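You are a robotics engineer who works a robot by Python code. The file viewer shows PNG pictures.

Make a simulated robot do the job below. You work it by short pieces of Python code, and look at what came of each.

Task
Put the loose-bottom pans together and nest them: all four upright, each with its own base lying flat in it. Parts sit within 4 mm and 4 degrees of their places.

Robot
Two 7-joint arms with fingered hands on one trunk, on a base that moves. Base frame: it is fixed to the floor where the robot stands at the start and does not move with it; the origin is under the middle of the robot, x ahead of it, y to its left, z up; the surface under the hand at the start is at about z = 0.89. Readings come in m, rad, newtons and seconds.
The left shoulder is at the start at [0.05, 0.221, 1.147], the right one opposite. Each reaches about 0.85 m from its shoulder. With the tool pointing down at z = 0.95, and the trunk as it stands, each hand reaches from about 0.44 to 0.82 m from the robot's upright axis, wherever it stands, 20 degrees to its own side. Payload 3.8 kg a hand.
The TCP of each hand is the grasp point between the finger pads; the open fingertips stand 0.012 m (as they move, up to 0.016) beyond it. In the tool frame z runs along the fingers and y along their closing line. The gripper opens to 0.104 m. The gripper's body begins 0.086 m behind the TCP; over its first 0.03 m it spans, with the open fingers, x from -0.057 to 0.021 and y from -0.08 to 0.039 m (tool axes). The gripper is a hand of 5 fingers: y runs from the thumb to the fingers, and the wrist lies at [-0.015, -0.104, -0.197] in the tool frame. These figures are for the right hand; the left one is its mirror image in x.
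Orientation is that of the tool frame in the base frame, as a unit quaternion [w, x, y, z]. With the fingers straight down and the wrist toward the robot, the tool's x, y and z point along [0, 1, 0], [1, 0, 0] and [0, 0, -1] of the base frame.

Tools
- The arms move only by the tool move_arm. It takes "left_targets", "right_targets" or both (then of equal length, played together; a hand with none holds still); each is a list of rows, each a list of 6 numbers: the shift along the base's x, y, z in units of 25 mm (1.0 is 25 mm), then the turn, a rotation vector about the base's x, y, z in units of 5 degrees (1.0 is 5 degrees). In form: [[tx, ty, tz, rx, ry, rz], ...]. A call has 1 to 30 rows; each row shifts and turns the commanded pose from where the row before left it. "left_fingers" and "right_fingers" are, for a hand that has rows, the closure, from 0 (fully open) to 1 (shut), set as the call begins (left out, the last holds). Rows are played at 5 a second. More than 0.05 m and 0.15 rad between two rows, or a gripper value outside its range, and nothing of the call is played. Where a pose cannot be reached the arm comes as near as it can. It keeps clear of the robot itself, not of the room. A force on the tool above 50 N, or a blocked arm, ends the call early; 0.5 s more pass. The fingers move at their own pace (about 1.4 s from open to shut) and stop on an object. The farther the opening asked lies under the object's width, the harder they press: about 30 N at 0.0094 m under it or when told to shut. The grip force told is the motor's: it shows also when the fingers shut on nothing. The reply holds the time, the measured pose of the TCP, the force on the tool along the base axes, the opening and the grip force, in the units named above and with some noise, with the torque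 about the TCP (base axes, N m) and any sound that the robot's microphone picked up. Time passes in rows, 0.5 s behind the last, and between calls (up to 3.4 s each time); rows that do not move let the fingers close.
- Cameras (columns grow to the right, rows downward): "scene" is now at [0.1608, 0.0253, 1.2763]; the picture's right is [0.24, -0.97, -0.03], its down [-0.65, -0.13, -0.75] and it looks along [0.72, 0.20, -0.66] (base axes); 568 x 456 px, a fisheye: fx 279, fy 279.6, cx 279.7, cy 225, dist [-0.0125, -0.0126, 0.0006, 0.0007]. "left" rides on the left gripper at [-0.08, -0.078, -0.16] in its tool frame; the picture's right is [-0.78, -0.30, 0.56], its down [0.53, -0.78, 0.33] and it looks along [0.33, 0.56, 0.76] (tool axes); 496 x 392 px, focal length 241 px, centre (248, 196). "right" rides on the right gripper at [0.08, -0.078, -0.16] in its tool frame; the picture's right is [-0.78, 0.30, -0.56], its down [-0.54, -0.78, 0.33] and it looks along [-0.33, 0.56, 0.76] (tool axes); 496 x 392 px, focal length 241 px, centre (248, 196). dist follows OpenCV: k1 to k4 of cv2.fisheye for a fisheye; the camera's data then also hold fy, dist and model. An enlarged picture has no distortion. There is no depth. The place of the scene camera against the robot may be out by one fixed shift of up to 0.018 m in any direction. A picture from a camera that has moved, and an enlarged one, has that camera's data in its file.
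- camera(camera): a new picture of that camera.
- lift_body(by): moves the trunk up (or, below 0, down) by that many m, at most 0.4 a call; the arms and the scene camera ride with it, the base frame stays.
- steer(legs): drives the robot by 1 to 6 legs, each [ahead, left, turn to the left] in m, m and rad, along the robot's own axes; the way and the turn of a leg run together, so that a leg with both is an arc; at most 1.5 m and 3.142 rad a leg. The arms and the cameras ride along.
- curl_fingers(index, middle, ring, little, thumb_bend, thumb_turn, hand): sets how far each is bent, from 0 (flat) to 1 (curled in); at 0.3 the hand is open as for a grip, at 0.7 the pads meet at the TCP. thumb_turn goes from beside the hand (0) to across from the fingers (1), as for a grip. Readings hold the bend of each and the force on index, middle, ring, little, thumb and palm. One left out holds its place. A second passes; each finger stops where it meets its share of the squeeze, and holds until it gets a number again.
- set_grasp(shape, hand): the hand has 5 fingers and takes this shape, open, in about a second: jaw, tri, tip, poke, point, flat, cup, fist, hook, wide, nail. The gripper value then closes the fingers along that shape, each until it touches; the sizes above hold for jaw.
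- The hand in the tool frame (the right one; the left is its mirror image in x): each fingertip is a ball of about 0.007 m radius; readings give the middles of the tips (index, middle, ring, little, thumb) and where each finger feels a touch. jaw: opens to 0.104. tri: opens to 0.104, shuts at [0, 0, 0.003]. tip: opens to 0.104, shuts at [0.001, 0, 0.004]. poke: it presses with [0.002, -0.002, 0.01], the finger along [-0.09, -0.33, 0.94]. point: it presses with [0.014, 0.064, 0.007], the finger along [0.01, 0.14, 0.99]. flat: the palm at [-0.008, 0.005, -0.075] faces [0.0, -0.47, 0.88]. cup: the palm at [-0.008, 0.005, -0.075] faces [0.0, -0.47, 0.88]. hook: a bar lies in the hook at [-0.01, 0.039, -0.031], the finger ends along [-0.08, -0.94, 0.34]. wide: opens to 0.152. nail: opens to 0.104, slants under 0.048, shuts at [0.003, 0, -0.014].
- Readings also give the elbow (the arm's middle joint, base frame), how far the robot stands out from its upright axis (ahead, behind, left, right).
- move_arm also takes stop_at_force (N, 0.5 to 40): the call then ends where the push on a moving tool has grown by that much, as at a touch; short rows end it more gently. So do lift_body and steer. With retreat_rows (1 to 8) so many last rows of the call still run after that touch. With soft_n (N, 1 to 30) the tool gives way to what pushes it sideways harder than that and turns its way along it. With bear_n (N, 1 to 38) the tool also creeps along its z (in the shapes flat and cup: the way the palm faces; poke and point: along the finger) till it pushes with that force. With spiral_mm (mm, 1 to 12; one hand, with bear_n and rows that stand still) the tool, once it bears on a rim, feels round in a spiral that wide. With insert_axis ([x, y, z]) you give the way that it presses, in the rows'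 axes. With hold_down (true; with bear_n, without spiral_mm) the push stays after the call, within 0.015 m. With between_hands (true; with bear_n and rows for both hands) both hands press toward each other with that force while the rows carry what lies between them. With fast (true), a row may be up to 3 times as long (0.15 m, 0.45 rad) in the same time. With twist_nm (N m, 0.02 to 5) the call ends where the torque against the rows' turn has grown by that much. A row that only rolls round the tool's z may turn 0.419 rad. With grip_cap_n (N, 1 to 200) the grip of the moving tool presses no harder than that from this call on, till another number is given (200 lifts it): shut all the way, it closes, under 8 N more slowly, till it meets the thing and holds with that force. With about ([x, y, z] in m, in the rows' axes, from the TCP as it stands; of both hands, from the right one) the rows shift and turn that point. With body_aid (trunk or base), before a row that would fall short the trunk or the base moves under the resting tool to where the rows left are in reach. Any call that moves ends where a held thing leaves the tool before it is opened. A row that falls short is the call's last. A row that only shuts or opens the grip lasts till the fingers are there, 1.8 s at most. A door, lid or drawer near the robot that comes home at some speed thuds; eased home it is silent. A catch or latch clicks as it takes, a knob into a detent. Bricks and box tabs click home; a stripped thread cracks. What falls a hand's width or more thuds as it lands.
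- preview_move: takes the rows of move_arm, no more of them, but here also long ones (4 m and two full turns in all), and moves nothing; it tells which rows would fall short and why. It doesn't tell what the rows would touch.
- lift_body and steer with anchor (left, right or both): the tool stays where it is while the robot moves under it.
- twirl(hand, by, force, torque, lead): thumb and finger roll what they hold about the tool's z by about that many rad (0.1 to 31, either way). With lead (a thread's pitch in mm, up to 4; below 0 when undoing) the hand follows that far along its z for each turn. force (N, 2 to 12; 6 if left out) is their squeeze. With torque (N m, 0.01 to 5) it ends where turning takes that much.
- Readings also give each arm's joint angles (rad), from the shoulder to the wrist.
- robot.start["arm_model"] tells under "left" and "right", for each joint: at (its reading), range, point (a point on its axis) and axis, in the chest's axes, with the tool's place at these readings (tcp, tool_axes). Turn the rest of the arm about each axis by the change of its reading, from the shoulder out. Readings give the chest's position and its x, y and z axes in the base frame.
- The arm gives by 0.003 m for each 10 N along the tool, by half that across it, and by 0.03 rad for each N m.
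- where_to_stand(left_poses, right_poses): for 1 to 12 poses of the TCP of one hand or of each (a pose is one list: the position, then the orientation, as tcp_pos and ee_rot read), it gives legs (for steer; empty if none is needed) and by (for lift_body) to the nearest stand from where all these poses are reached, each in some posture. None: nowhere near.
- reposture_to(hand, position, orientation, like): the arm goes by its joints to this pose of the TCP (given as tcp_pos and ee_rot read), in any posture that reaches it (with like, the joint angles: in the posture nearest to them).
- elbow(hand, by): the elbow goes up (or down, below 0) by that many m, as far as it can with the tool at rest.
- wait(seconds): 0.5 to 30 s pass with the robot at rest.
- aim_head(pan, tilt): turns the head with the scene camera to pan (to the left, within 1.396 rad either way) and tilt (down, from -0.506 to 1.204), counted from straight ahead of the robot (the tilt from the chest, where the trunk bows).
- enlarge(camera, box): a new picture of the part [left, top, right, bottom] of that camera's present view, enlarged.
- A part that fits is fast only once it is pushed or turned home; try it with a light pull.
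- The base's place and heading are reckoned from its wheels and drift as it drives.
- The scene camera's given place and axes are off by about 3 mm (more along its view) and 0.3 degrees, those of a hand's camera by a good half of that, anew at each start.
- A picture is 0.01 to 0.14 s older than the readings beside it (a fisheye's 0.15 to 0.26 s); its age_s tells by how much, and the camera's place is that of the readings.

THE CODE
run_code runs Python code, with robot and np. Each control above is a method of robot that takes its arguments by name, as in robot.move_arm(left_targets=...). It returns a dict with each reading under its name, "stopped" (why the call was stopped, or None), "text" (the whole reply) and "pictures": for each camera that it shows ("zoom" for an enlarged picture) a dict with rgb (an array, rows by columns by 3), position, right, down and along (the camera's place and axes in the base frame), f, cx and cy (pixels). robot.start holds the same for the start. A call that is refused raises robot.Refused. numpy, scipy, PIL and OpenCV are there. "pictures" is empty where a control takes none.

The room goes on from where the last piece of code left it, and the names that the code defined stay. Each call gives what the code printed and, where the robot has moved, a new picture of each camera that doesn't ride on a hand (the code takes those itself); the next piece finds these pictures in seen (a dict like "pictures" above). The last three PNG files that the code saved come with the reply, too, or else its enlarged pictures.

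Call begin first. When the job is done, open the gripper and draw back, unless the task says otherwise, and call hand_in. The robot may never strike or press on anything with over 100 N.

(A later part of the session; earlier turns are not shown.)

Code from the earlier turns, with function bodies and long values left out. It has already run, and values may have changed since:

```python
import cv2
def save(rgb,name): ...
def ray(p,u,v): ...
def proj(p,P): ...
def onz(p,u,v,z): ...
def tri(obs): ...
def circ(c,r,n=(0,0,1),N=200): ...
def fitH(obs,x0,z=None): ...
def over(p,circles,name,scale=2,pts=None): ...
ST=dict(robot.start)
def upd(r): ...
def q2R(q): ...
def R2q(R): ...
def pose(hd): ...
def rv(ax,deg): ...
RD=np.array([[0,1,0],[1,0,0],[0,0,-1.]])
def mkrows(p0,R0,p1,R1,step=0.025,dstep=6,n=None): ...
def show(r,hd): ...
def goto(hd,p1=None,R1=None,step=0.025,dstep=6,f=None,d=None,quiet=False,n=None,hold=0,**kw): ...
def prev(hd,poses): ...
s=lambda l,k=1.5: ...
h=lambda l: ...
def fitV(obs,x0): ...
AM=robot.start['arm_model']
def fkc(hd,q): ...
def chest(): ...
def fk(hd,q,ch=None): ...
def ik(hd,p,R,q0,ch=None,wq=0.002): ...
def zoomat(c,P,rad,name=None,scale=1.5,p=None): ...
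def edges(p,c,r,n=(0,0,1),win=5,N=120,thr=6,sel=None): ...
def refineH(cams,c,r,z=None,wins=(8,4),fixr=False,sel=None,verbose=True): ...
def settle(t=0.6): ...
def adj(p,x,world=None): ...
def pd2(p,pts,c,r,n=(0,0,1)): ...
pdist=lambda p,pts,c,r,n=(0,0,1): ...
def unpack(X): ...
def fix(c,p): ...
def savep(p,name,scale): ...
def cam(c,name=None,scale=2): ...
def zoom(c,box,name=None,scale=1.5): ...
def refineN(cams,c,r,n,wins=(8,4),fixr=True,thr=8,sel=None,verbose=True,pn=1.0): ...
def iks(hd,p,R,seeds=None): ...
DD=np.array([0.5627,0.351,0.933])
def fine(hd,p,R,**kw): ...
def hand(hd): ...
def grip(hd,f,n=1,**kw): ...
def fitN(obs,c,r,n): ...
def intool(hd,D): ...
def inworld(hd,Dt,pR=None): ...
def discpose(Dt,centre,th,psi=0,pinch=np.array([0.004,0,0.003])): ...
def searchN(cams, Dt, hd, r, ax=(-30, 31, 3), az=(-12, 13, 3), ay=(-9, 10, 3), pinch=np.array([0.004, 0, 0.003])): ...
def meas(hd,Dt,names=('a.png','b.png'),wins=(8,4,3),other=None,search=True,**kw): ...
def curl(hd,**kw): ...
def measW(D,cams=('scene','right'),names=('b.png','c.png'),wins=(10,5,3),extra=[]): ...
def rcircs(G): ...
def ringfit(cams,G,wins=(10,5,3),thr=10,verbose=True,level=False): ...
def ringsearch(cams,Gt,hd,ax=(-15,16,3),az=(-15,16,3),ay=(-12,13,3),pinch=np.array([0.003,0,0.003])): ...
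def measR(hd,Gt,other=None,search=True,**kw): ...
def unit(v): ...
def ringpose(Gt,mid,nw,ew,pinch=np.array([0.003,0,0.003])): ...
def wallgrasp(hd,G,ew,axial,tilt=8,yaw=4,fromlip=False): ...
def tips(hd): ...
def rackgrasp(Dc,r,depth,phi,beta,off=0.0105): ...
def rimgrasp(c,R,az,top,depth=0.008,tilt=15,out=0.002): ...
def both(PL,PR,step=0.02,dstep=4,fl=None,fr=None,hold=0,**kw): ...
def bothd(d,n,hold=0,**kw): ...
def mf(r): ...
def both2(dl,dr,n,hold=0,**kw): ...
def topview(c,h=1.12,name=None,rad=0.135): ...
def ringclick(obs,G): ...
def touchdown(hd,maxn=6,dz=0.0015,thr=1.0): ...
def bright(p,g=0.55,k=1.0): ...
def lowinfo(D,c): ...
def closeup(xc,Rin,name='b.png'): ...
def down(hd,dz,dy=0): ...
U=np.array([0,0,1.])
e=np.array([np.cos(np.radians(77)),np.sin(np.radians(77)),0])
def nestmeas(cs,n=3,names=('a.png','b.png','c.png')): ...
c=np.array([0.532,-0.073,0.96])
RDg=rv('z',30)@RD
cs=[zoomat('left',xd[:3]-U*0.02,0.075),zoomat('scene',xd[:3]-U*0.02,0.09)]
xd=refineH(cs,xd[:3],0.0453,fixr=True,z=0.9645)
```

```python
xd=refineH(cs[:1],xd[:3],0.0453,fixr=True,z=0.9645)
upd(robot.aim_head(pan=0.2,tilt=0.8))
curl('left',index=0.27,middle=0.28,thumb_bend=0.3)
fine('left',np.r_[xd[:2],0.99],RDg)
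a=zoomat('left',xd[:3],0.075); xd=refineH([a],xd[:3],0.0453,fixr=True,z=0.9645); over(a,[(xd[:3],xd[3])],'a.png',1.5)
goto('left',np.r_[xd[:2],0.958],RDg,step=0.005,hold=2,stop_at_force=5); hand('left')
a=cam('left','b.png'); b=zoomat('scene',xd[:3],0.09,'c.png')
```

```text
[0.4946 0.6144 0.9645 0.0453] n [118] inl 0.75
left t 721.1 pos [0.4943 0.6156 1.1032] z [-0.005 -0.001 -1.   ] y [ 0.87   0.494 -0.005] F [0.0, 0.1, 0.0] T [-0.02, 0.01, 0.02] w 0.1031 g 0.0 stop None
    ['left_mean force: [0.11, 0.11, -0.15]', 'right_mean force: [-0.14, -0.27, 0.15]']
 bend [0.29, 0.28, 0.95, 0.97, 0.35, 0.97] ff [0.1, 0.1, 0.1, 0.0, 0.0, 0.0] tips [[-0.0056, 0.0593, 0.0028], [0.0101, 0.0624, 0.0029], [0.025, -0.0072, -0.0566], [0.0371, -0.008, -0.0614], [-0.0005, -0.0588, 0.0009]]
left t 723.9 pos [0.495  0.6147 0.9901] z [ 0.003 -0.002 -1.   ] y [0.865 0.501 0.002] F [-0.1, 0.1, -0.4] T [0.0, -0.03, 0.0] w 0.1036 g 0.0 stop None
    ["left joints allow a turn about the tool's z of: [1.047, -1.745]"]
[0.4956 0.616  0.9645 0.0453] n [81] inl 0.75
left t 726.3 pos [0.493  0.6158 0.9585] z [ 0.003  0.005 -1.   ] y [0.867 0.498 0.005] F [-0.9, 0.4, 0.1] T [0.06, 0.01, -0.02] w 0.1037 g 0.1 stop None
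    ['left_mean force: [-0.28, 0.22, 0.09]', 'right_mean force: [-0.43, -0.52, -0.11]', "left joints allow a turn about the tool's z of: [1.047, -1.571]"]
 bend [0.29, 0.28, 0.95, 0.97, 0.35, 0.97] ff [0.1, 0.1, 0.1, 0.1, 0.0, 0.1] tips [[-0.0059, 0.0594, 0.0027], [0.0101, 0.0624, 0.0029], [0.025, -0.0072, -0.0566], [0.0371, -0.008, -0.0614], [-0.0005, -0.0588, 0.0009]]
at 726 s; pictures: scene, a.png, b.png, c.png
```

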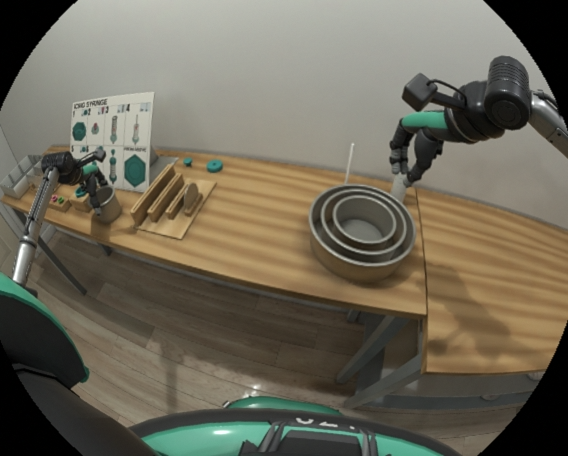

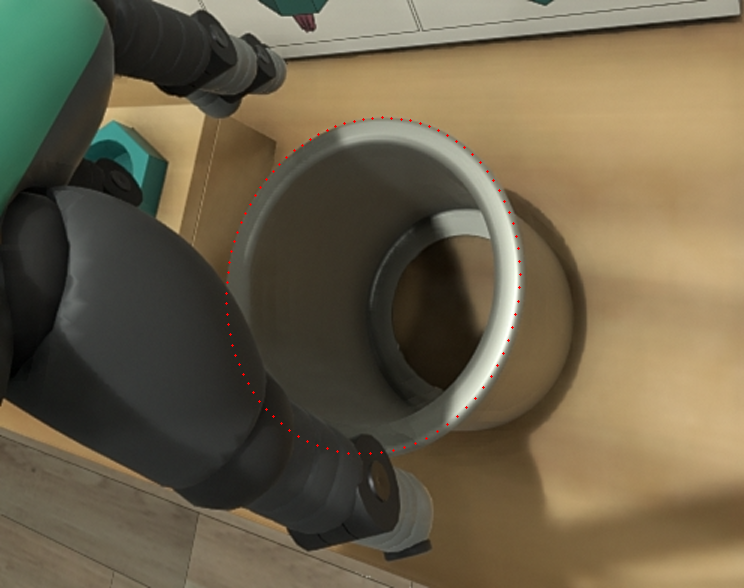

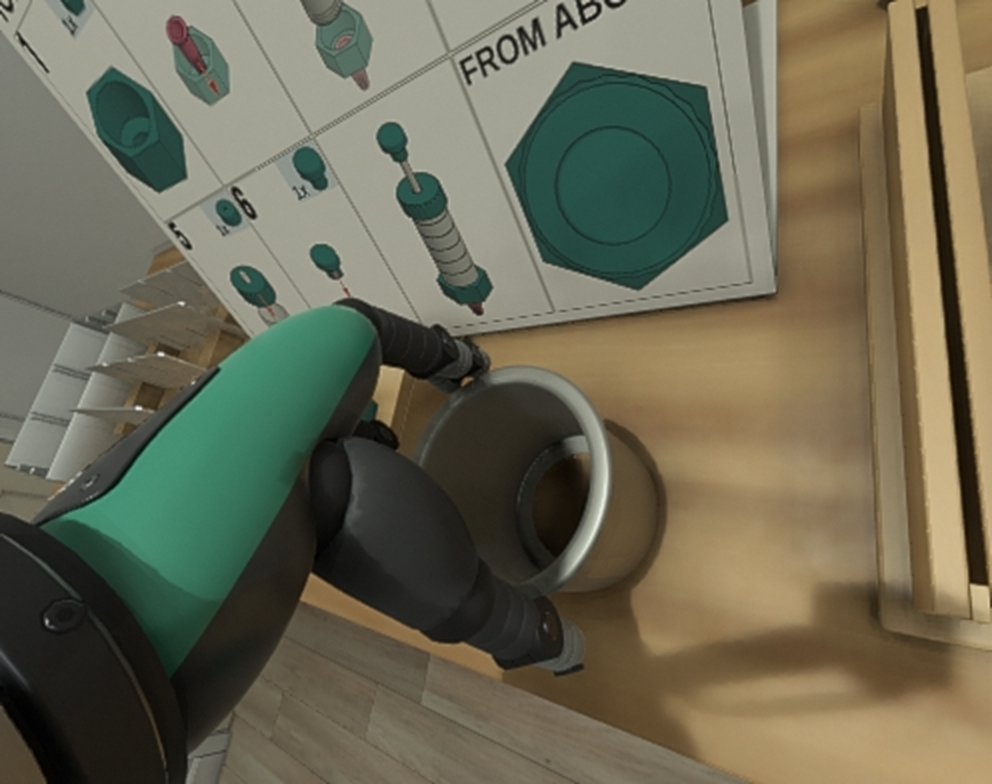

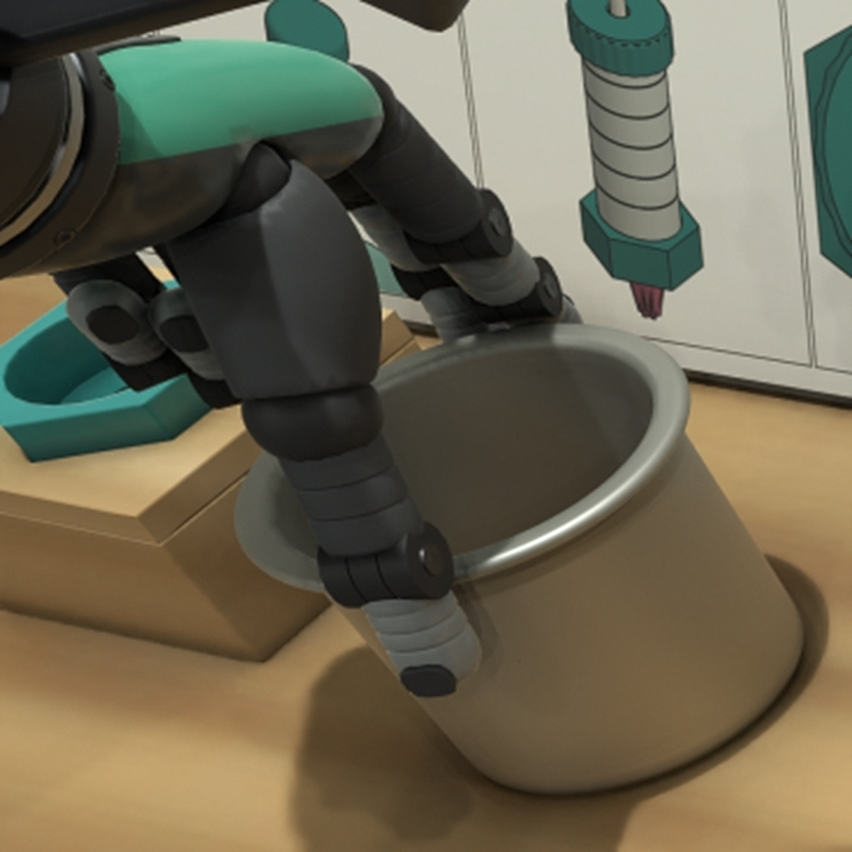

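```python
r=upd(robot.move_arm(left_targets=[[0]*6]*8,left_fingers=0.6,grip_cap_n=10)); show(r,'left'); hand('left')
p,R=pose('left'); goto('left',p+U*0.02,R,step=0.005,hold=2); hand('left')
a=zoomat('left',xd[:3]+U*0.01,0.075); b=zoomat('scene',xd[:3],0.09)
G=refineN([a,b],xd[:3]+U*0.02,0.0453,U,wins=(8,4,3),fixr=True); over(a,[G],'a.png',1.5); over(b,[G],'b.png',1.5); print(intool('left',G))
```

```text
left t 728.4 pos [0.4931 0.6159 0.9585] z [ 0.003  0.005 -1.   ] y [0.867 0.498 0.005] F [0.6, 0.0, -0.1] T [0.0, 0.01, -0.02] w 0.0812 g 10.8 stop None
    ['left_mean force: [0.05, 0.1, -0.05]', 'left_touch: [[-0.0083, 0.0482, -0.0069], [0.0079, 0.045, -0.0024], -, -, [-0.0004, -0.0435, -0.0068]]', 'right_mean force: [0.17, -0.01, 0.06]', "left joints allow a turn about the tool's z of: [1.047, -1.571]"]
 bend [0.35, 0.39, 1.0, 1.0, 0.4, 0.99] ff [7.0, 4.5, 0.0, 0.1, 11.1, 0.1] tips [[-0.0085, 0.0531, 0.004], [0.0094, 0.0472, 0.0041], [0.0254, -0.0061, -0.0652], [0.0353, -0.0068, -0.0702], [0.0001, -0.0477, 0.0031]]
left t 730.0 pos [0.4958 0.6176 0.9786] z [ 0.003  0.005 -1.   ] y [0.867 0.498 0.005] F [0.2, -0.5, -1.3] T [0.01, 0.0, 0.02] w 0.0812 g 10.3 stop None
    ['left_mean force: [0.31, -0.08, -0.66]', 'left_touch: [[-0.0074, 0.048, -0.0076], [0.0084, 0.0446, -0.0025], -, -, [0.0002, -0.0432, -0.0069]]', 'right_mean force: [0.21, 0.2, 0.08]', "left joints allow a turn about the tool's z of: [1.047, -1.745]"]
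 bend [0.35, 0.39, 1.0, 1.0, 0.4, 0.99] ff [7.0, 4.4, 0.1, 0.0, 11.2, 0.0] tips [[-0.0085, 0.0531, 0.004], [0.0094, 0.0472, 0.0041], [0.0254, -0.0055, -0.0646], [0.0368, -0.006, -0.0709], [0.0001, -0.0477, 0.0031]]
[0.4982 0.6159 0.9869 0.0453] [-0.0333  0.0805  0.9962] n [40, 86] inl 0.55
(array([-0.0027,  0.0013, -0.0083]), np.float64(0.04529982868601175), array([ 0.0894,  0.0164, -0.9959]))
at 730 s; pictures: scene, a.png, b.png
```

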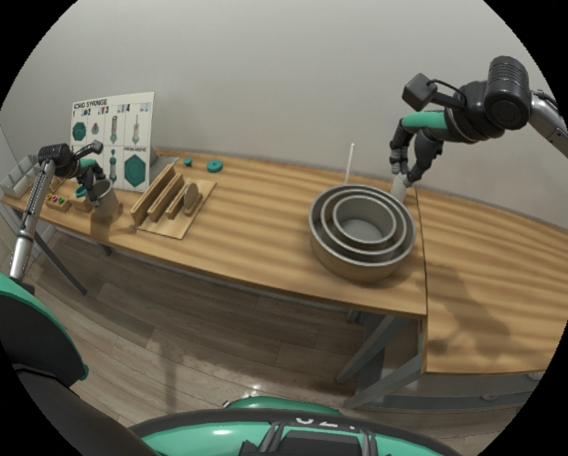

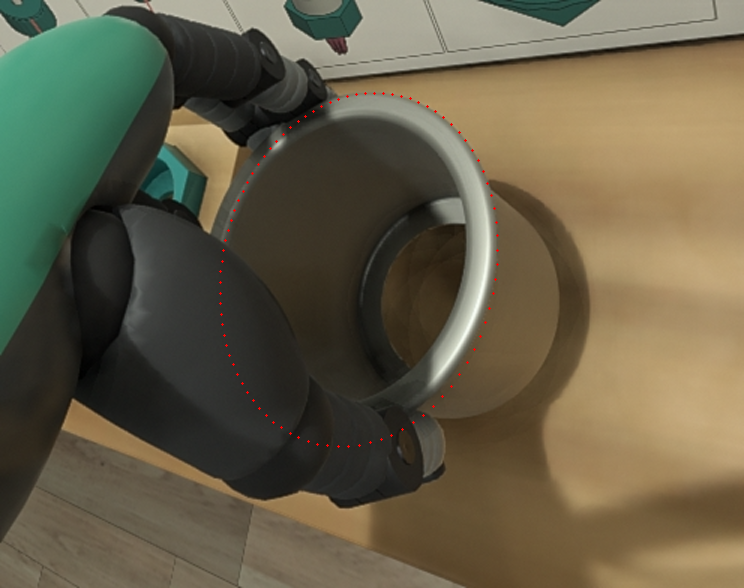

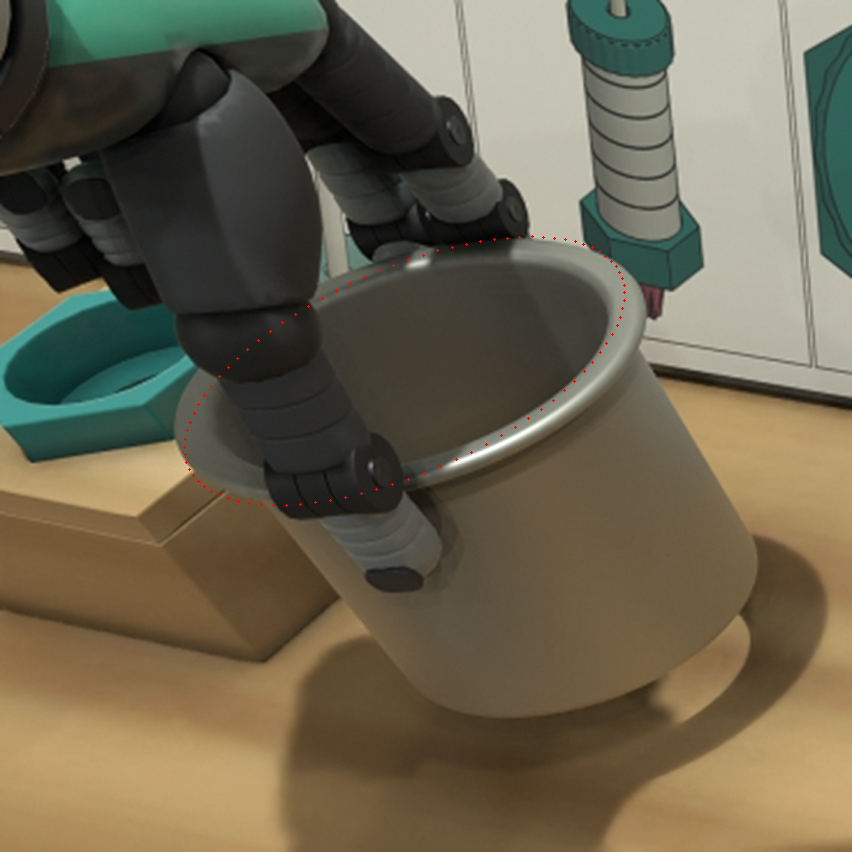

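```python
p,R=pose('left'); goto('left',p+U*0.11,R)
RD0=rv('z',-10)@RD
goto('left',np.array([0.50,0.17,1.09]),RD0); goto('left',np.array([0.50,0.17,0.985]),RD0)
goto('right',np.array([0.47,-0.03,1.10]),rv('z',42)@RD); settle(1.0); hand('left')
p,R=pose('left'); c=p+U*0.006
cs=[zoomat('left',c-U*0.01,0.075),zoomat('scene',c-U*0.03,0.08),zoomat('right',c-U*0.03,0.08)]
G=ringfit(cs,(c-U*0.075,0.0381,U)); print(intool('left',G))
for cc,nm in zip(cs,['a.png','b.png','c.png']): over(cc,rcircs(G),nm,1.5)
```

```text
left t 731.5 pos [0.4959 0.6167 1.0865] z [-0.003  0.006 -1.   ] y [0.866 0.5   0.   ] F [-0.9, -0.6, -1.0] T [-0.02, 0.03, 0.03] w 0.0812 g 9.8 stop None
    ['left_touch: [[-0.0086, 0.0484, -0.0075], [0.0081, 0.0455, -0.0008], -, -, [-0.0003, -0.043, -0.0074]]', "left joints allow a turn about the tool's z of: [1.047, -1.745]"]
left t 735.7 pos [0.4996 0.1693 1.091 ] z [-0.002 -0.001 -1.   ] y [ 0.985 -0.173 -0.001] F [0.7, 0.2, -0.5] T [0.02, -0.02, 0.0] w 0.0812 g 10.2 stop None
    ['left_touch: [[-0.0077, 0.048, -0.0078], [0.0086, 0.0451, -0.0007], -, -, [-0.0003, -0.0419, -0.0067]]', "left joints allow a turn about the tool's z of: [3.316, -2.443]"]
left t 737.0 pos [0.4995 0.1701 0.9847] z [-0.002 -0.004 -1.   ] y [ 0.985 -0.173 -0.001] F [0.3, -0.2, -0.5] T [0.03, 0.03, -0.01] w 0.0812 g 9.9 stop None
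    ['left_touch: [[-0.0081, 0.0476, -0.0075], [0.0081, 0.0456, -0.0004], -, -, [-0.0001, -0.042, -0.0076]]', "left joints allow a turn about the tool's z of: [3.491, -1.047]"]
right t 738.3 pos [ 0.4677 -0.0319  1.103 ] z [-0.002 -0.004 -1.   ] y [ 0.744  0.668 -0.004] F [0.0, -0.2, -0.6] T [0.02, 0.04, -0.01] w 0.0163 g 0.1 stop None
    ['left_touch: [[-0.0074, 0.0474, -0.0077], [0.0069, 0.0446, -0.0014], -, -, [-0.0006, -0.0422, -0.0072]]', "right joints allow a turn about the tool's z of: [2.793, -2.967]"]
 bend [0.35, 0.39, 1.0, 1.0, 0.4, 0.99] ff [7.1, 4.6, 0.0, 0.1, 11.1, 0.0] tips [[-0.0085, 0.0531, 0.004], [0.0094, 0.0472, 0.0041], [0.0254, -0.0055, -0.0646], [0.0368, -0.006, -0.0709], [0.0004, -0.0458, 0.0028]]
ring [0.5015 0.1704 0.9171] [ 0.0014 -0.0239  0.9997] n [44, 42, 5, 55, 25, 54] inl 0.64
(array([0.0016, 0.003 , 0.0683]), 0.0381, array([-0.0277,  0.0045, -0.9996]))
at 739 s; pictures: scene, a.png, b.png, c.png
```

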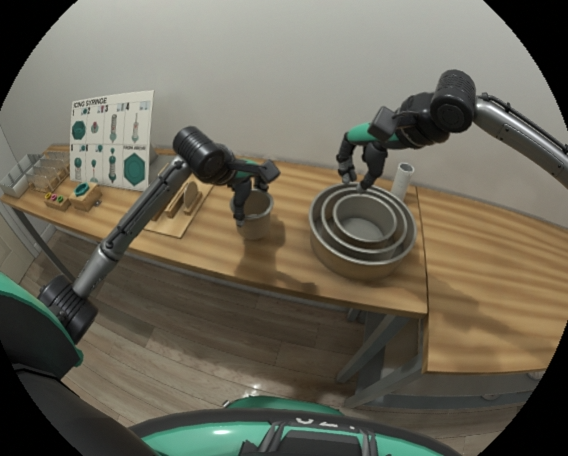

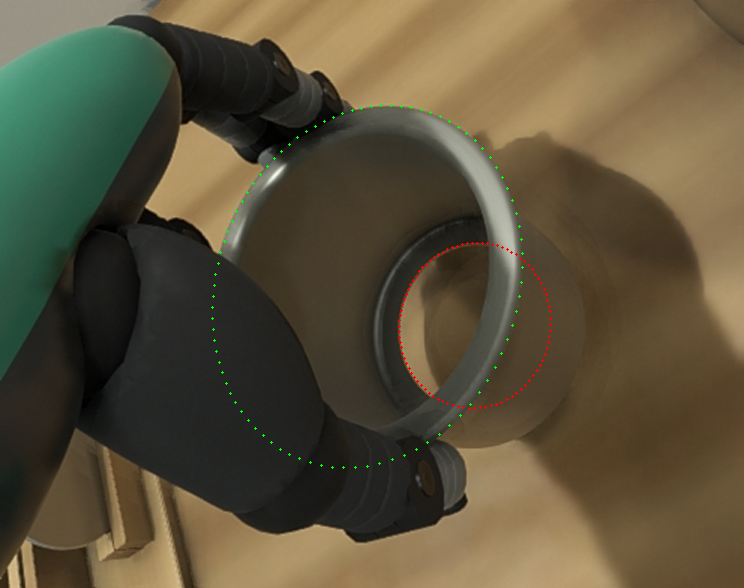

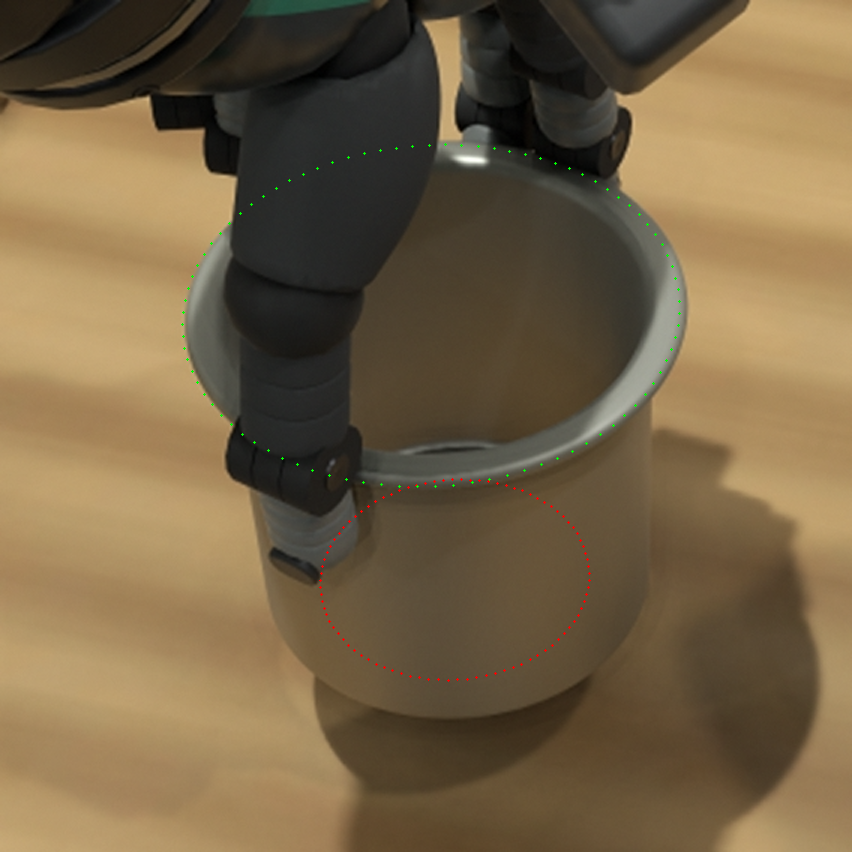

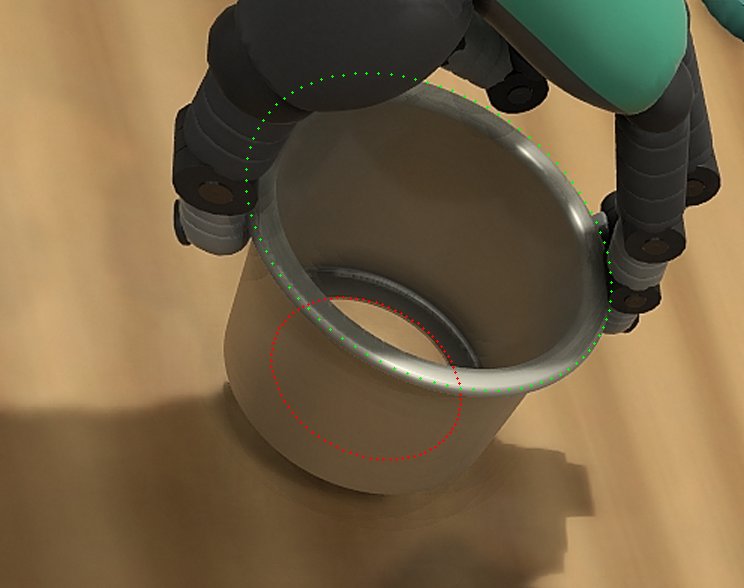

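```python
p,R=pose('left'); goto('left',p-U*0.022,R,step=0.005,hold=2)
for i in range(6):
    r=upd(robot.move_arm(left_targets=[[0,0,-0.06,0,0,0]]+[[0]*6]*3)); print(pose('left')[0],r['left_mean force'])
    if r['left_mean force'][2]>0.5: break
r=upd(robot.move_arm(left_targets=[[0]*6]*4,left_fingers=0.0,grip_cap_n=200)); hand('left')
curl('left',index=0.27,middle=0.28,thumb_bend=0.3)
p,R=pose('left'); goto('left',p+U*0.03,R,step=0.006); goto('left',p+U*0.12,R); settle(1)
cs=[zoomat('left',[0.5,0.17,0.93],0.075),zoomat('scene',[0.5,0.17,0.93],0.08),zoomat('right',[0.5,0.17,0.93],0.08)]
GD=ringfit(cs,(np.r_[G[0][:2],0.8895],0.0381,U),level=True)
for cc,nm in zip(cs,['a.png','b.png','c.png']): over(cc,rcircs(GD),nm,1.5)
```

```text
left t 740.8 pos [0.4994 0.1706 0.9626] z [-0.002 -0.004 -1.   ] y [ 0.985 -0.173 -0.001] F [0.6, -0.1, -0.3] T [0.01, -0.02, -0.01] w 0.082 g 10.4 stop None
    ['left_mean force: [0.23, -0.57, -0.47]', 'left_touch: [[-0.0084, 0.0485, -0.0081], [0.0081, 0.0445, -0.002], -, -, [-0.0003, -0.0431, -0.0065]]', 'right_mean force: [0.25, -0.12, -0.06]', "left joints allow a turn about the tool's z of: [3.316, -1.571]"]
[0.4999 0.1694 0.9604] [0.22, -0.23, -0.95]
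[0.499  0.1708 0.9593] [-0.02, -0.19, -0.56]
[0.4978 0.1704 0.9583] [-0.25, 0.27, -0.56]
[0.4995 0.1702 0.9573] [0.25, 0.44, 0.44]
[0.4994 0.1697 0.9561] [-0.57, 0.27, 2.32]
 bend [0.31, 0.3, 0.95, 0.96, 0.3, 0.97] ff [0.8, 0.1, 0.1, 0.0, 0.4, 0.1] tips [[-0.0073, 0.057, 0.0025], [0.0087, 0.0585, 0.0037], [0.0249, -0.0069, -0.056], [0.0372, -0.008, -0.0625], [0.0002, -0.0595, 0.0008]]
left t 748.6 pos [0.4994 0.1707 0.9546] z [-0.    -0.003 -1.   ] y [ 0.985 -0.173  0.   ] F [-0.9, 0.2, 0.5] T [0.01, 0.03, -0.01] w 0.1043 g 1.1 stop None
    ['left_mean force: [-0.12, 0.04, 0.42]', 'left_touch: [-, -, -, -, [-0.0012, -0.0458, -0.0107]]', 'right_mean force: [0.01, 0.02, -0.06]']
 bend [0.28, 0.28, 0.95, 0.96, 0.19, 0.96] ff [0.0, 0.0, 0.1, 0.0, 0.7, 0.0] tips [[-0.0088, 0.0606, 0.0022], [0.0101, 0.0627, 0.0023], [0.0249, -0.0069, -0.056], [0.0372, -0.008, -0.0625], [0.0018, -0.0576, 0.0016]]
left t 750.2 pos [0.5007 0.1691 0.9847] z [-0.    -0.003 -1.   ] y [ 0.985 -0.173  0.   ] F [-0.5, 0.3, 0.0] T [-0.01, -0.02, 0.0] w 0.1042 g 0.0 stop None
    ["left joints allow a turn about the tool's z of: [3.491, -1.047]"]
left t 751.6 pos [0.5005 0.1719 1.0774] z [-0.    -0.003 -1.   ] y [ 0.985 -0.173  0.   ] F [0.3, 0.5, -0.8] T [-0.01, 0.01, 0.01] w 0.1048 g 0.0 stop None
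    ["left joints allow a turn about the tool's z of: [3.316, -0.698]"]
ring [0.5014 0.1697 0.8886] [-0.0001 -0.0002  1.    ] n [67, 83, 14, 87, 21, 70] inl 0.51
at 753 s; pictures: scene, a.png, b.png, c.png
```

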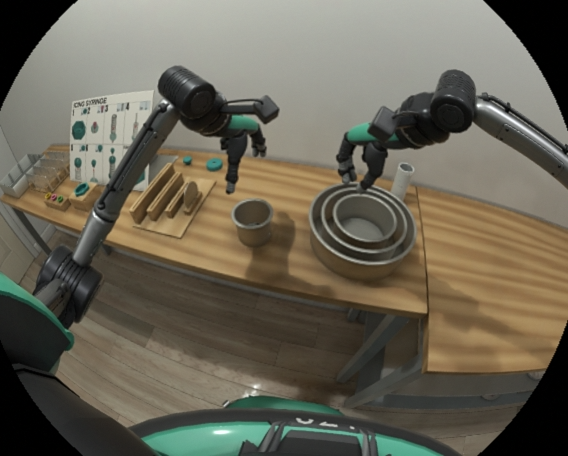

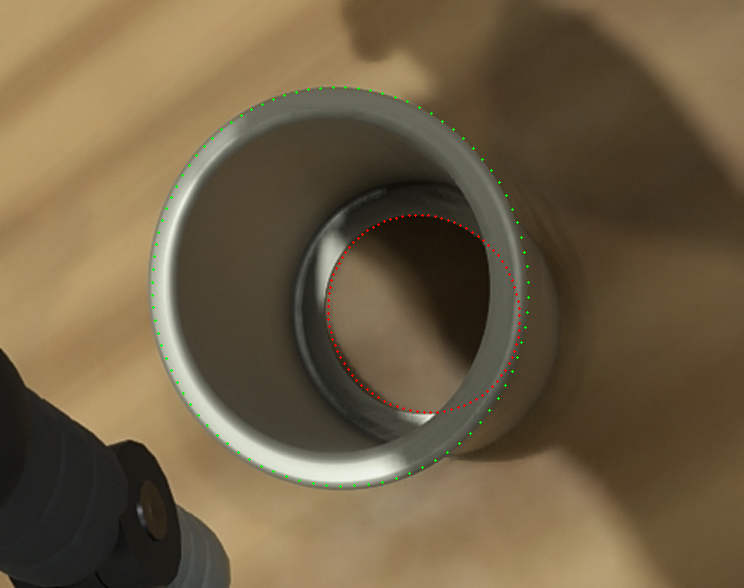

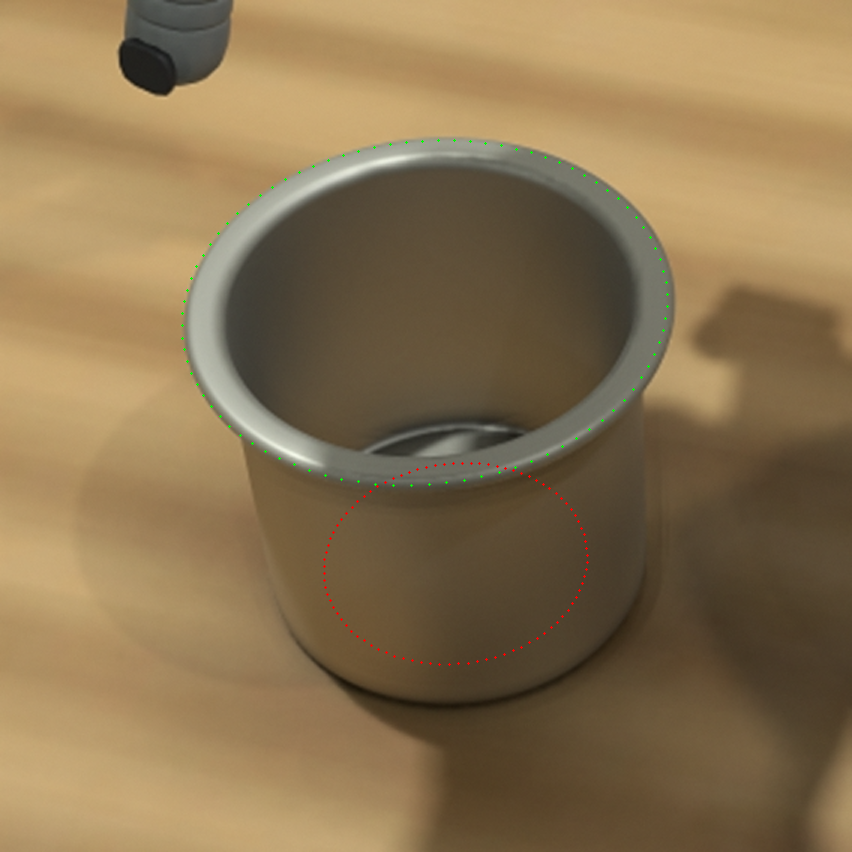

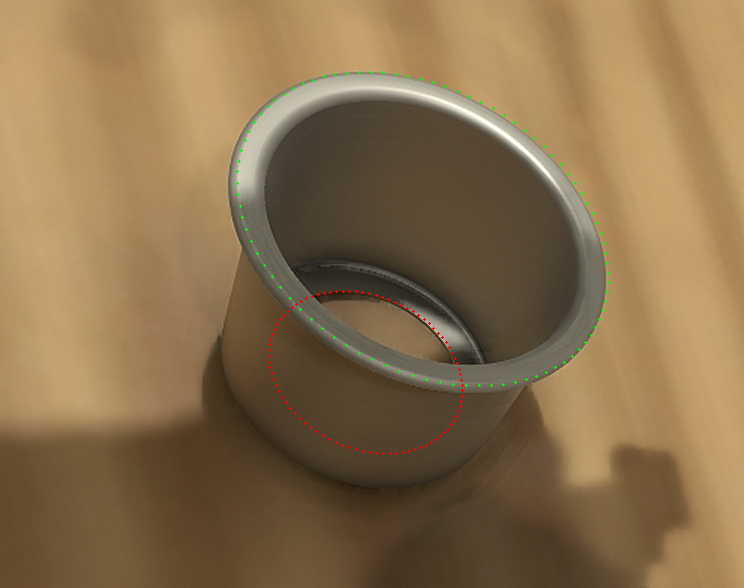

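```python
sc=cam('scene'); print(sc['position'])
P=np.array([0.46,0.17,1.2]); xt=unit(P-sc['position']); yt=unit(np.cross([0,0,-1.],xt)); Rp=np.c_[xt,yt,np.cross(xt,yt)]; print(Rp)
prev('left',[(P,Rp)])
goto('left',P,Rp); settle(0.5)
def profile(x0=-0.012,ext=(-0.07,0.09,-0.10,0.03),s=4500):
    p,R=pose('left'); a=zoomat('scene',p+R@[0,0.005,-0.035],0.085)
    ys=np.arange(ext[0],ext[1],1/s); zs=np.arange(ext[2],ext[3],1/s); Y,Z=np.meshgrid(ys,zs)
    W=p+np.c_[np.full(Y.size,x0),Y.ravel(),Z.ravel()]@R.T; q=proj(a,W).astype(np.float32)
    im=cv2.remap(np.ascontiguousarray(a['rgb']),q[:,0].reshape(Y.shape),q[:,1].reshape(Y.shape),cv2.INTER_CUBIC)
    im=(255*(im/255.)**0.55).astype(np.uint8)
    for y in np.arange(-0.06,0.09,0.02):
        u=int((y-ext[0])*s); cv2.line(im,(u,0),(u,im.shape[0]),(255,0,0) if abs(y)<1e-6 else (0,120,255),1); cv2.putText(im,'%d'%round(y*1000),(u+2,12),0,0.4,(255,0,0),1)
    for z in np.arange(-0.08,0.03,0.02):
        v=int((z-ext[2])*s); cv2.line(im,(0,v),(im.shape[1],v),(255,0,0) if abs(z)<1e-6 else (0,120,255),1); cv2.putText(im,'%d'%round(z*1000),(2,v-2),0,0.4,(255,0,0),1)
    for t in ST['left_fingertips']: cv2.circle(im,(int((t[1]-ext[0])*s),int((t[2]-ext[2])*s)),3,(255,255,0),-1)
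    return im
ims=[]
for i,t,m in [(0.6,0.73,0.95),(0.65,0.8,0.0),(0.55,0.9,1.0),(0.75,0.6,0.3)]:
    upd(robot.curl_fingers(hand='left',index=i,thumb_bend=t,middle=m,ring=m,little=m,thumb_turn=1.0)); settle(1.0); hand('left'); ims.append(profile())
save(np.hstack(ims[:2]),'a.png'); save(np.hstack(ims[2:]),'b.png')
```

```text
[0.1023 0.0248 1.3861]
[[ 0.8347  0.3761 -0.4023]
 [ 0.3388 -0.9266 -0.1633]
 [-0.4342  0.     -0.9008]]
3 every row is in reach
left fingertips at the last pose, as now bent (base frame): [[0.476, 0.11, 1.2], [0.488, 0.115, 1.191], [0.498, 0.194, 1.238], [0.51, 0.2, 1.238], [0.438, 0.223, 1.195]]
left t 755.2 pos [0.4578 0.1693 1.1998] z [-0.4   -0.16  -0.902] y [ 0.371 -0.929  0.001] F [-0.2, 0.0, 0.1] T [0.02, 0.02, -0.03] w 0.1048 g 0.1 stop None
    ["left joints allow a turn about the tool's z of: [0.873, -2.967]"]
 bend [0.6, 0.88, 0.95, 0.95, 0.73, 1.0] ff [0.0, 0.1, 0.0, 0.0, 0.1, 0.0] tips [[-0.0061, 0.0202, 0.0052], [0.0099, -0.016, -0.0348], [0.0243, -0.014, -0.0541], [0.0331, -0.0134, -0.0589], [-0.003, -0.0041, 0.001]]
 bend [0.62, 0.19, 0.3, 0.41, 0.79, 1.0] ff [0.1, 0.0, 0.0, 0.0, 0.0, 0.1] tips [[-0.0061, 0.0164, 0.0037], [0.0093, 0.0788, -0.005], [0.0301, 0.0612, -0.0081], [0.0462, 0.0489, -0.0212], [-0.0032, 0.0065, -0.0042]]
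 bend [0.53, 0.88, 0.89, 0.9, 0.87, 1.0] ff [0.0, 0.0, 0.1, 0.0, 0.0, 0.1] tips [[-0.0061, 0.0286, 0.0038], [0.0096, -0.0138, -0.0339], [0.0245, -0.0152, -0.0418], [0.0332, -0.0152, -0.0493], [-0.0094, 0.0241, -0.0172]]
 bend [0.75, 0.3, 0.38, 0.52, 0.61, 1.0] ff [0.0, 0.0, 0.1, 0.0, 0.0, 0.1] tips [[-0.0049, -0.0039, -0.0043], [0.0113, 0.059, 0.0039], [0.0268, 0.049, -0.0005], [0.0393, 0.0345, -0.0143], [0.0001, -0.0206, 0.0043]]
at 765 s; pictures: scene, a.png, b.png
```

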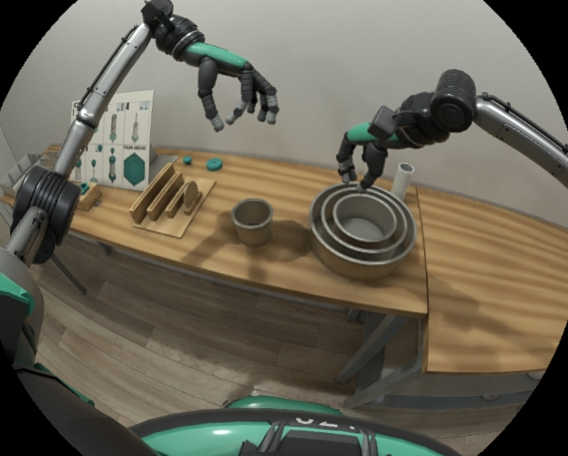

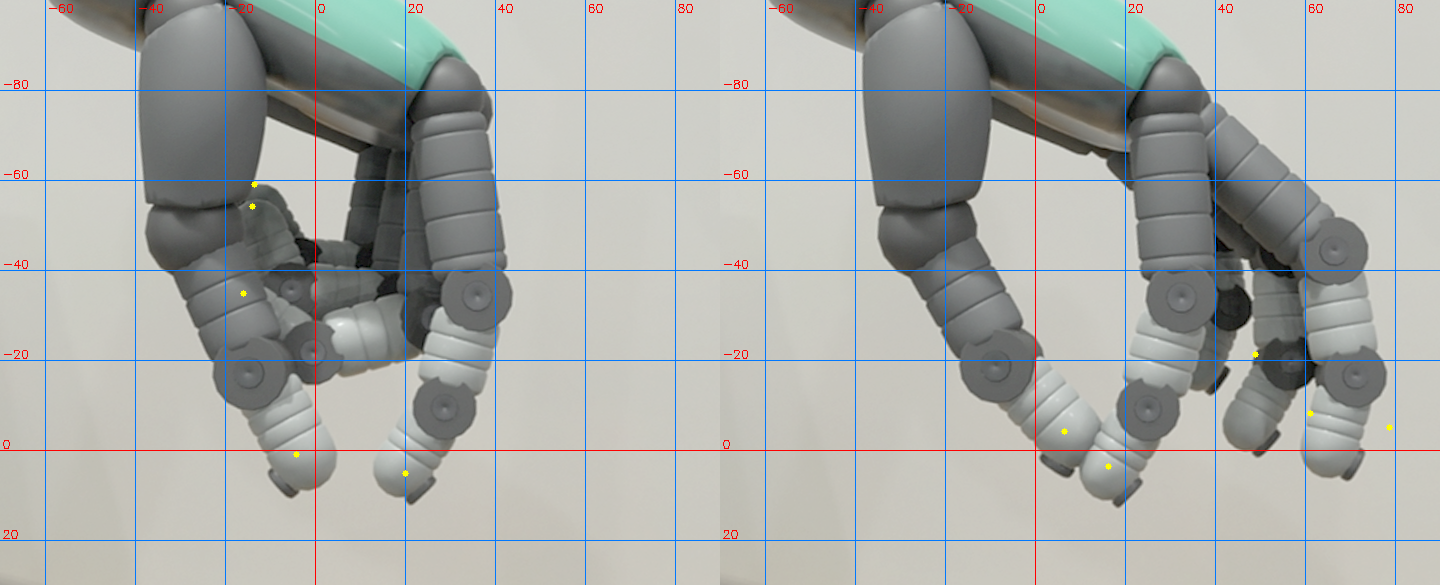

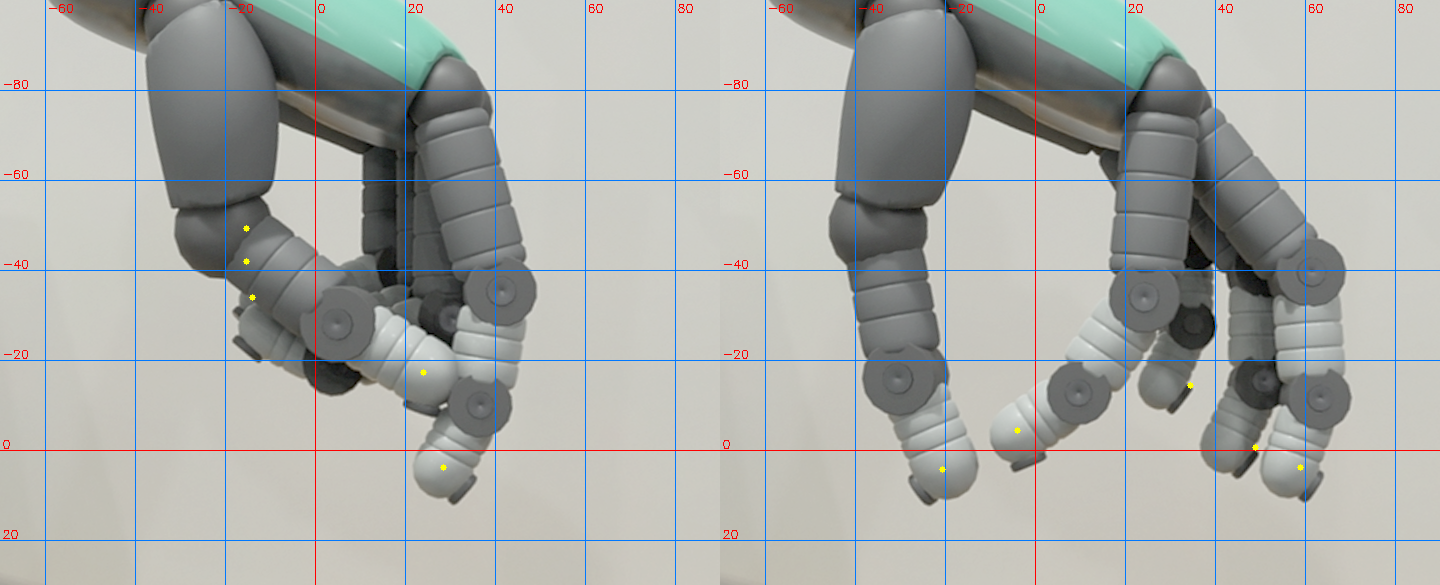

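```python
for i in range(2): upd(robot.curl_fingers(hand='left',index=0.56,thumb_bend=0.64,middle=0.05,ring=0.05,little=0.05,thumb_turn=1.0))
settle(1.0); hand('left'); im=profile(ext=(-0.06,0.12,-0.10,0.03)); save(im,'a.png')
def rackgraspD(Dc,r,depth,phi,beta,ct):
    R0=rv('z',-3.5)@rv('y',-phi)@rv('z',90)@RD; R=R0@rv('x',-beta)
    n=R0[:,1]; e=R0[:,2]; contact=Dc-e*(r-depth)
    return contact-R@ct,R,n,e
ctD=np.array([-0.005,0.0135,0.001])
for phi in (10,20,25):
    pg,Rg,nn_,ee_=rackgraspD(np.array(DD[:3]) if np.ndim(DD[0])==0 else DD[0],0.0357,0.011,phi,30,ctD); print(phi,pg,Rg.T@nn_,Rg.T@ee_,iks('left',pg,Rg))
Dt0=(ctD+(Rg.T@ee_)*(0.0357-0.011),0.0357,Rg.T@nn_)
for psi in (0,-30,-60,-90):
    cen=np.r_[GD[0][:2],0.921]+rv('z',psi)@[0,-0.0097,0]
    p,R=discpose(Dt0,cen,54,psi=psi,pinch=ctD); print(psi,p,R[:,2],iks('left',p,R))
print(ST['left_joint angles'],AM['left']['range'])
```

```text
bend [0.56, 0.05, 0.05, 0.05, 0.41, 1.0] ff [0.0, 0.0, 0.0, 0.0, 0.0, 0.0] tips [[-0.006, 0.025, 0.004], [0.0108, 0.0992, -0.0133], [0.0313, 0.0916, -0.0185], [0.0509, 0.0733, -0.033], [-0.0001, -0.0138, 0.0023]]
10 [0.5538 0.3393 0.9507] [0.    0.866 0.5  ] [ 0.    -0.5    0.866] [(array([ 0.55,  0.03, -0.25,  1.28, -1.04, -1.74,  1.61]), np.float64(0.27)), (array([ 1.59,  0.43, -2.21,  1.28, -2.23,  1.81, -0.54]), np.float64(0.2))]
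20 [0.5508 0.3395 0.949 ] [-0.     0.866  0.5  ] [ 0.    -0.5    0.866] [(array([ 0.46,  0.05, -0.26,  1.38, -1.05, -1.69,  1.77]), np.float64(0.32)), (array([ 1.6 ,  0.47, -2.23,  1.38, -2.29,  1.8 , -0.33]), np.float64(0.21))]
25 [0.5495 0.3396 0.9479] [-0.     0.866  0.5  ] [ 0.    -0.5    0.866] [(array([ 0.43,  0.07, -0.27,  1.42, -1.06, -1.66,  1.85]), np.float64(0.35)), (array([ 1.6 ,  0.49, -2.24,  1.41, -2.33,  1.8 , -0.23]), np.float64(0.21))]
0 [0.4964 0.1612 0.9434] [-0.     -0.1045 -0.9945] [(array([ 1.52,  0.48, -1.79,  1.48,  1.23, -1.77,  2.6 ]), np.float64(0.24)), (array([ 0.52, -0.35, -0.08,  1.48, -0.89, -1.99,  1.43]), np.float64(0.02)), (array([ 1.65,  0.44, -1.98,  1.48, -1.76,  1.66, -0.51]), np.float64(0.35))]
-30 [0.4928 0.1648 0.9434] [-0.0523 -0.0905 -0.9945] [(array([ 1.37,  0.64, -1.62,  1.71,  0.9 , -1.71,  2.15]), np.float64(0.3)), (array([ 0.42, -0.07, -0.29,  1.71, -0.51, -1.92,  1.12]), np.float64(0.09)), (array([ 1.61,  0.6 , -1.91,  1.71, -2.06,  1.56, -0.9 ]), np.float64(0.45))]
-60 [0.4915 0.1697 0.9434] [-0.0905 -0.0523 -0.9945] [(array([ 1.11,  0.79, -1.34,  1.86,  0.66, -1.55,  1.57]), np.float64(0.46)), (array([ 1.47,  0.8 , -1.76,  1.86, -2.3 ,  1.39, -1.4 ]), np.float64(0.56)), (array([ 0.36,  0.13, -0.32,  1.86, -0.18, -1.76,  0.76]), np.float64(0.25))]
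-90 [0.4929 0.1747 0.9434] [-0.1045 -0.     -0.9945] [(array([ 0.88,  0.88, -1.07,  1.9 ,  0.7 , -1.3 ,  0.95]), np.float64(0.61)), (array([ 1.32,  0.94, -1.58,  1.9 , -2.31,  1.13, -2.  ]), np.float64(0.56)), (array([ 0.29, -0.35,  0.13,  1.9 ,  2.84,  1.56,  2.92]), np.float64(0.02))]
[1.175, 0.672, -0.56, 1.433, 1.806, -1.84, -0.276] [[-1.15192, 2.96706], [-0.40143, 2.56563], [-2.56563, 2.56563], [0.03491, 2.51327], [-2.86234, 2.86234], [-2.00713, 2.00713], [-3.00197, 3.00197]]
at 769 s; pictures: scene, a.png
```

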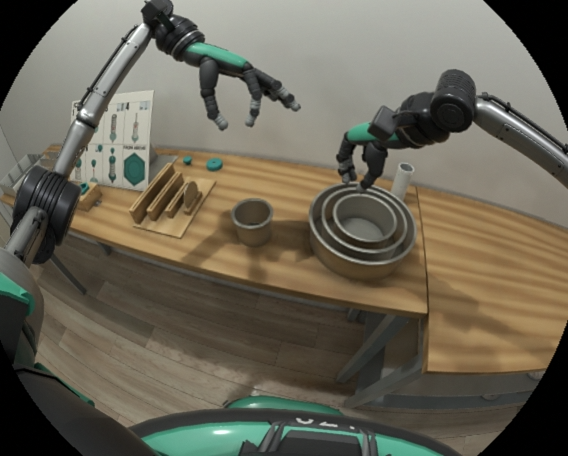

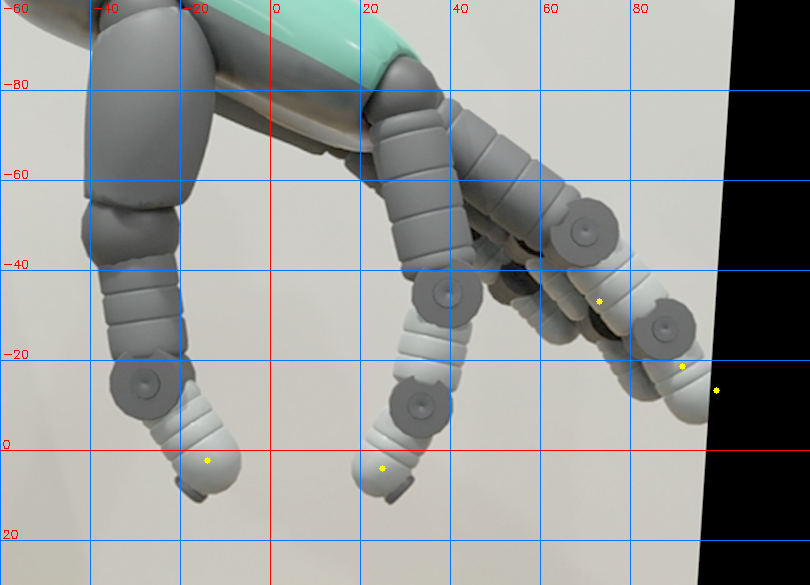

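```python
DDc=np.array(DD[:3]) if np.ndim(DD[0])==0 else np.array(DD[0]); print(DD)
pg,Rg,nn_,ee_=rackgraspD(DDc,0.0357,0.011,15,30,ctD)
goto('right',np.array([0.45,-0.12,1.12]),rv('z',42)@RD)
goto('left',np.array([0.52,0.32,1.14]),RD); print(ST['left_joint angles'])
r=prev('left',[(pg-ee_*0.10,Rg),(pg,Rg)])
```

```text
[0.5627 0.351  0.933 ]
right t 770.1 pos [ 0.4494 -0.1193  1.1203] z [ 0.004  0.    -1.   ] y [0.744 0.668 0.003] F [-0.3, -0.8, 0.4] T [0.03, 0.02, 0.0] w 0.0163 g 0.0 stop None
    ["right joints allow a turn about the tool's z of: [2.967, -3.142]"]
left t 773.2 pos [0.5169 0.3229 1.1384] z [-0.003 -0.003 -1.   ] y [ 1.     0.003 -0.003] F [0.5, 0.2, -0.3] T [-0.01, 0.04, 0.01] w 0.0248 g 0.0 stop None
    ["left joints allow a turn about the tool's z of: [2.094, -2.793]"]
[0.946, 1.129, -0.583, 1.88, 1.075, -1.449, 0.531]
5 every row is in reach
left fingertips at the last pose, as now bent (base frame): [[0.559, 0.361, 0.961], [0.533, 0.418, 1.006], [0.511, 0.41, 1.003], [0.491, 0.388, 1.0], [0.555, 0.326, 0.942]]
at 773 s; pictures: scene
```

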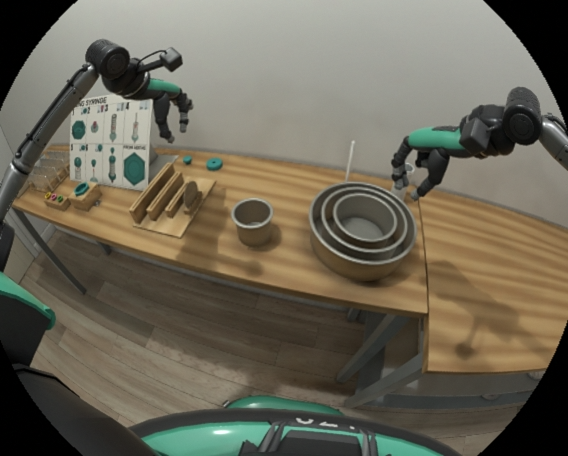

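```python
goto('left',pg-ee_*0.14,Rg); print(ST['left_joint angles'])
fine('left',pg-ee_*0.035+nn_*0.003,Rg); hand('left'); settle(0.6)
cs=[zoomat('left',DDc,0.06),zoomat('scene',DDc+U*0.02,0.07),zoomat('right',DDc,0.06)]
Dm=refineN(cs,DDc,0.0357,nn_,wins=(6,4,3),fixr=True)
for cc,nm in zip(cs,['a.png','b.png','c.png']): over(cc,[(DDc,0.0357,nn_),Dm],nm,1.5)
```

```text
left t 777.2 pos [0.5183 0.3399 1.0876] z [ 0.253  0.489 -0.835] y [-0.075  0.87   0.487] F [-0.3, 0.7, -0.2] T [0.01, -0.03, 0.0] w 0.0248 g 0.1 stop None
    ["left joints allow a turn about the tool's z of: [5.411, -0.349]"]
[1.925, 0.651, -2.182, 1.716, 0.951, -2.014, 2.616]
left t 779.7 pos [0.546  0.342  0.9851] z [ 0.26   0.484 -0.835] y [-0.079  0.873  0.481] F [-0.5, 0.4, 0.0] T [0.05, 0.02, -0.03] w 0.0248 g 0.1 stop None
    ["left joints allow a turn about the tool's z of: [2.443, -0.524]"]
 bend [0.56, 0.05, 0.05, 0.05, 0.41, 1.0] ff [0.0, 0.0, 0.1, 0.0, 0.1, 0.1] tips [[-0.006, 0.025, 0.004], [0.0108, 0.0992, -0.0133], [0.0328, 0.0913, -0.0187], [0.0509, 0.0733, -0.033], [-0.0001, -0.0138, 0.0023]]
[0.5627 0.3507 0.9365 0.0357] [0.0994 0.9944 0.0366] n [66, 83, 30] inl 0.5
at 781 s; pictures: scene, a.png, b.png, c.png
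```

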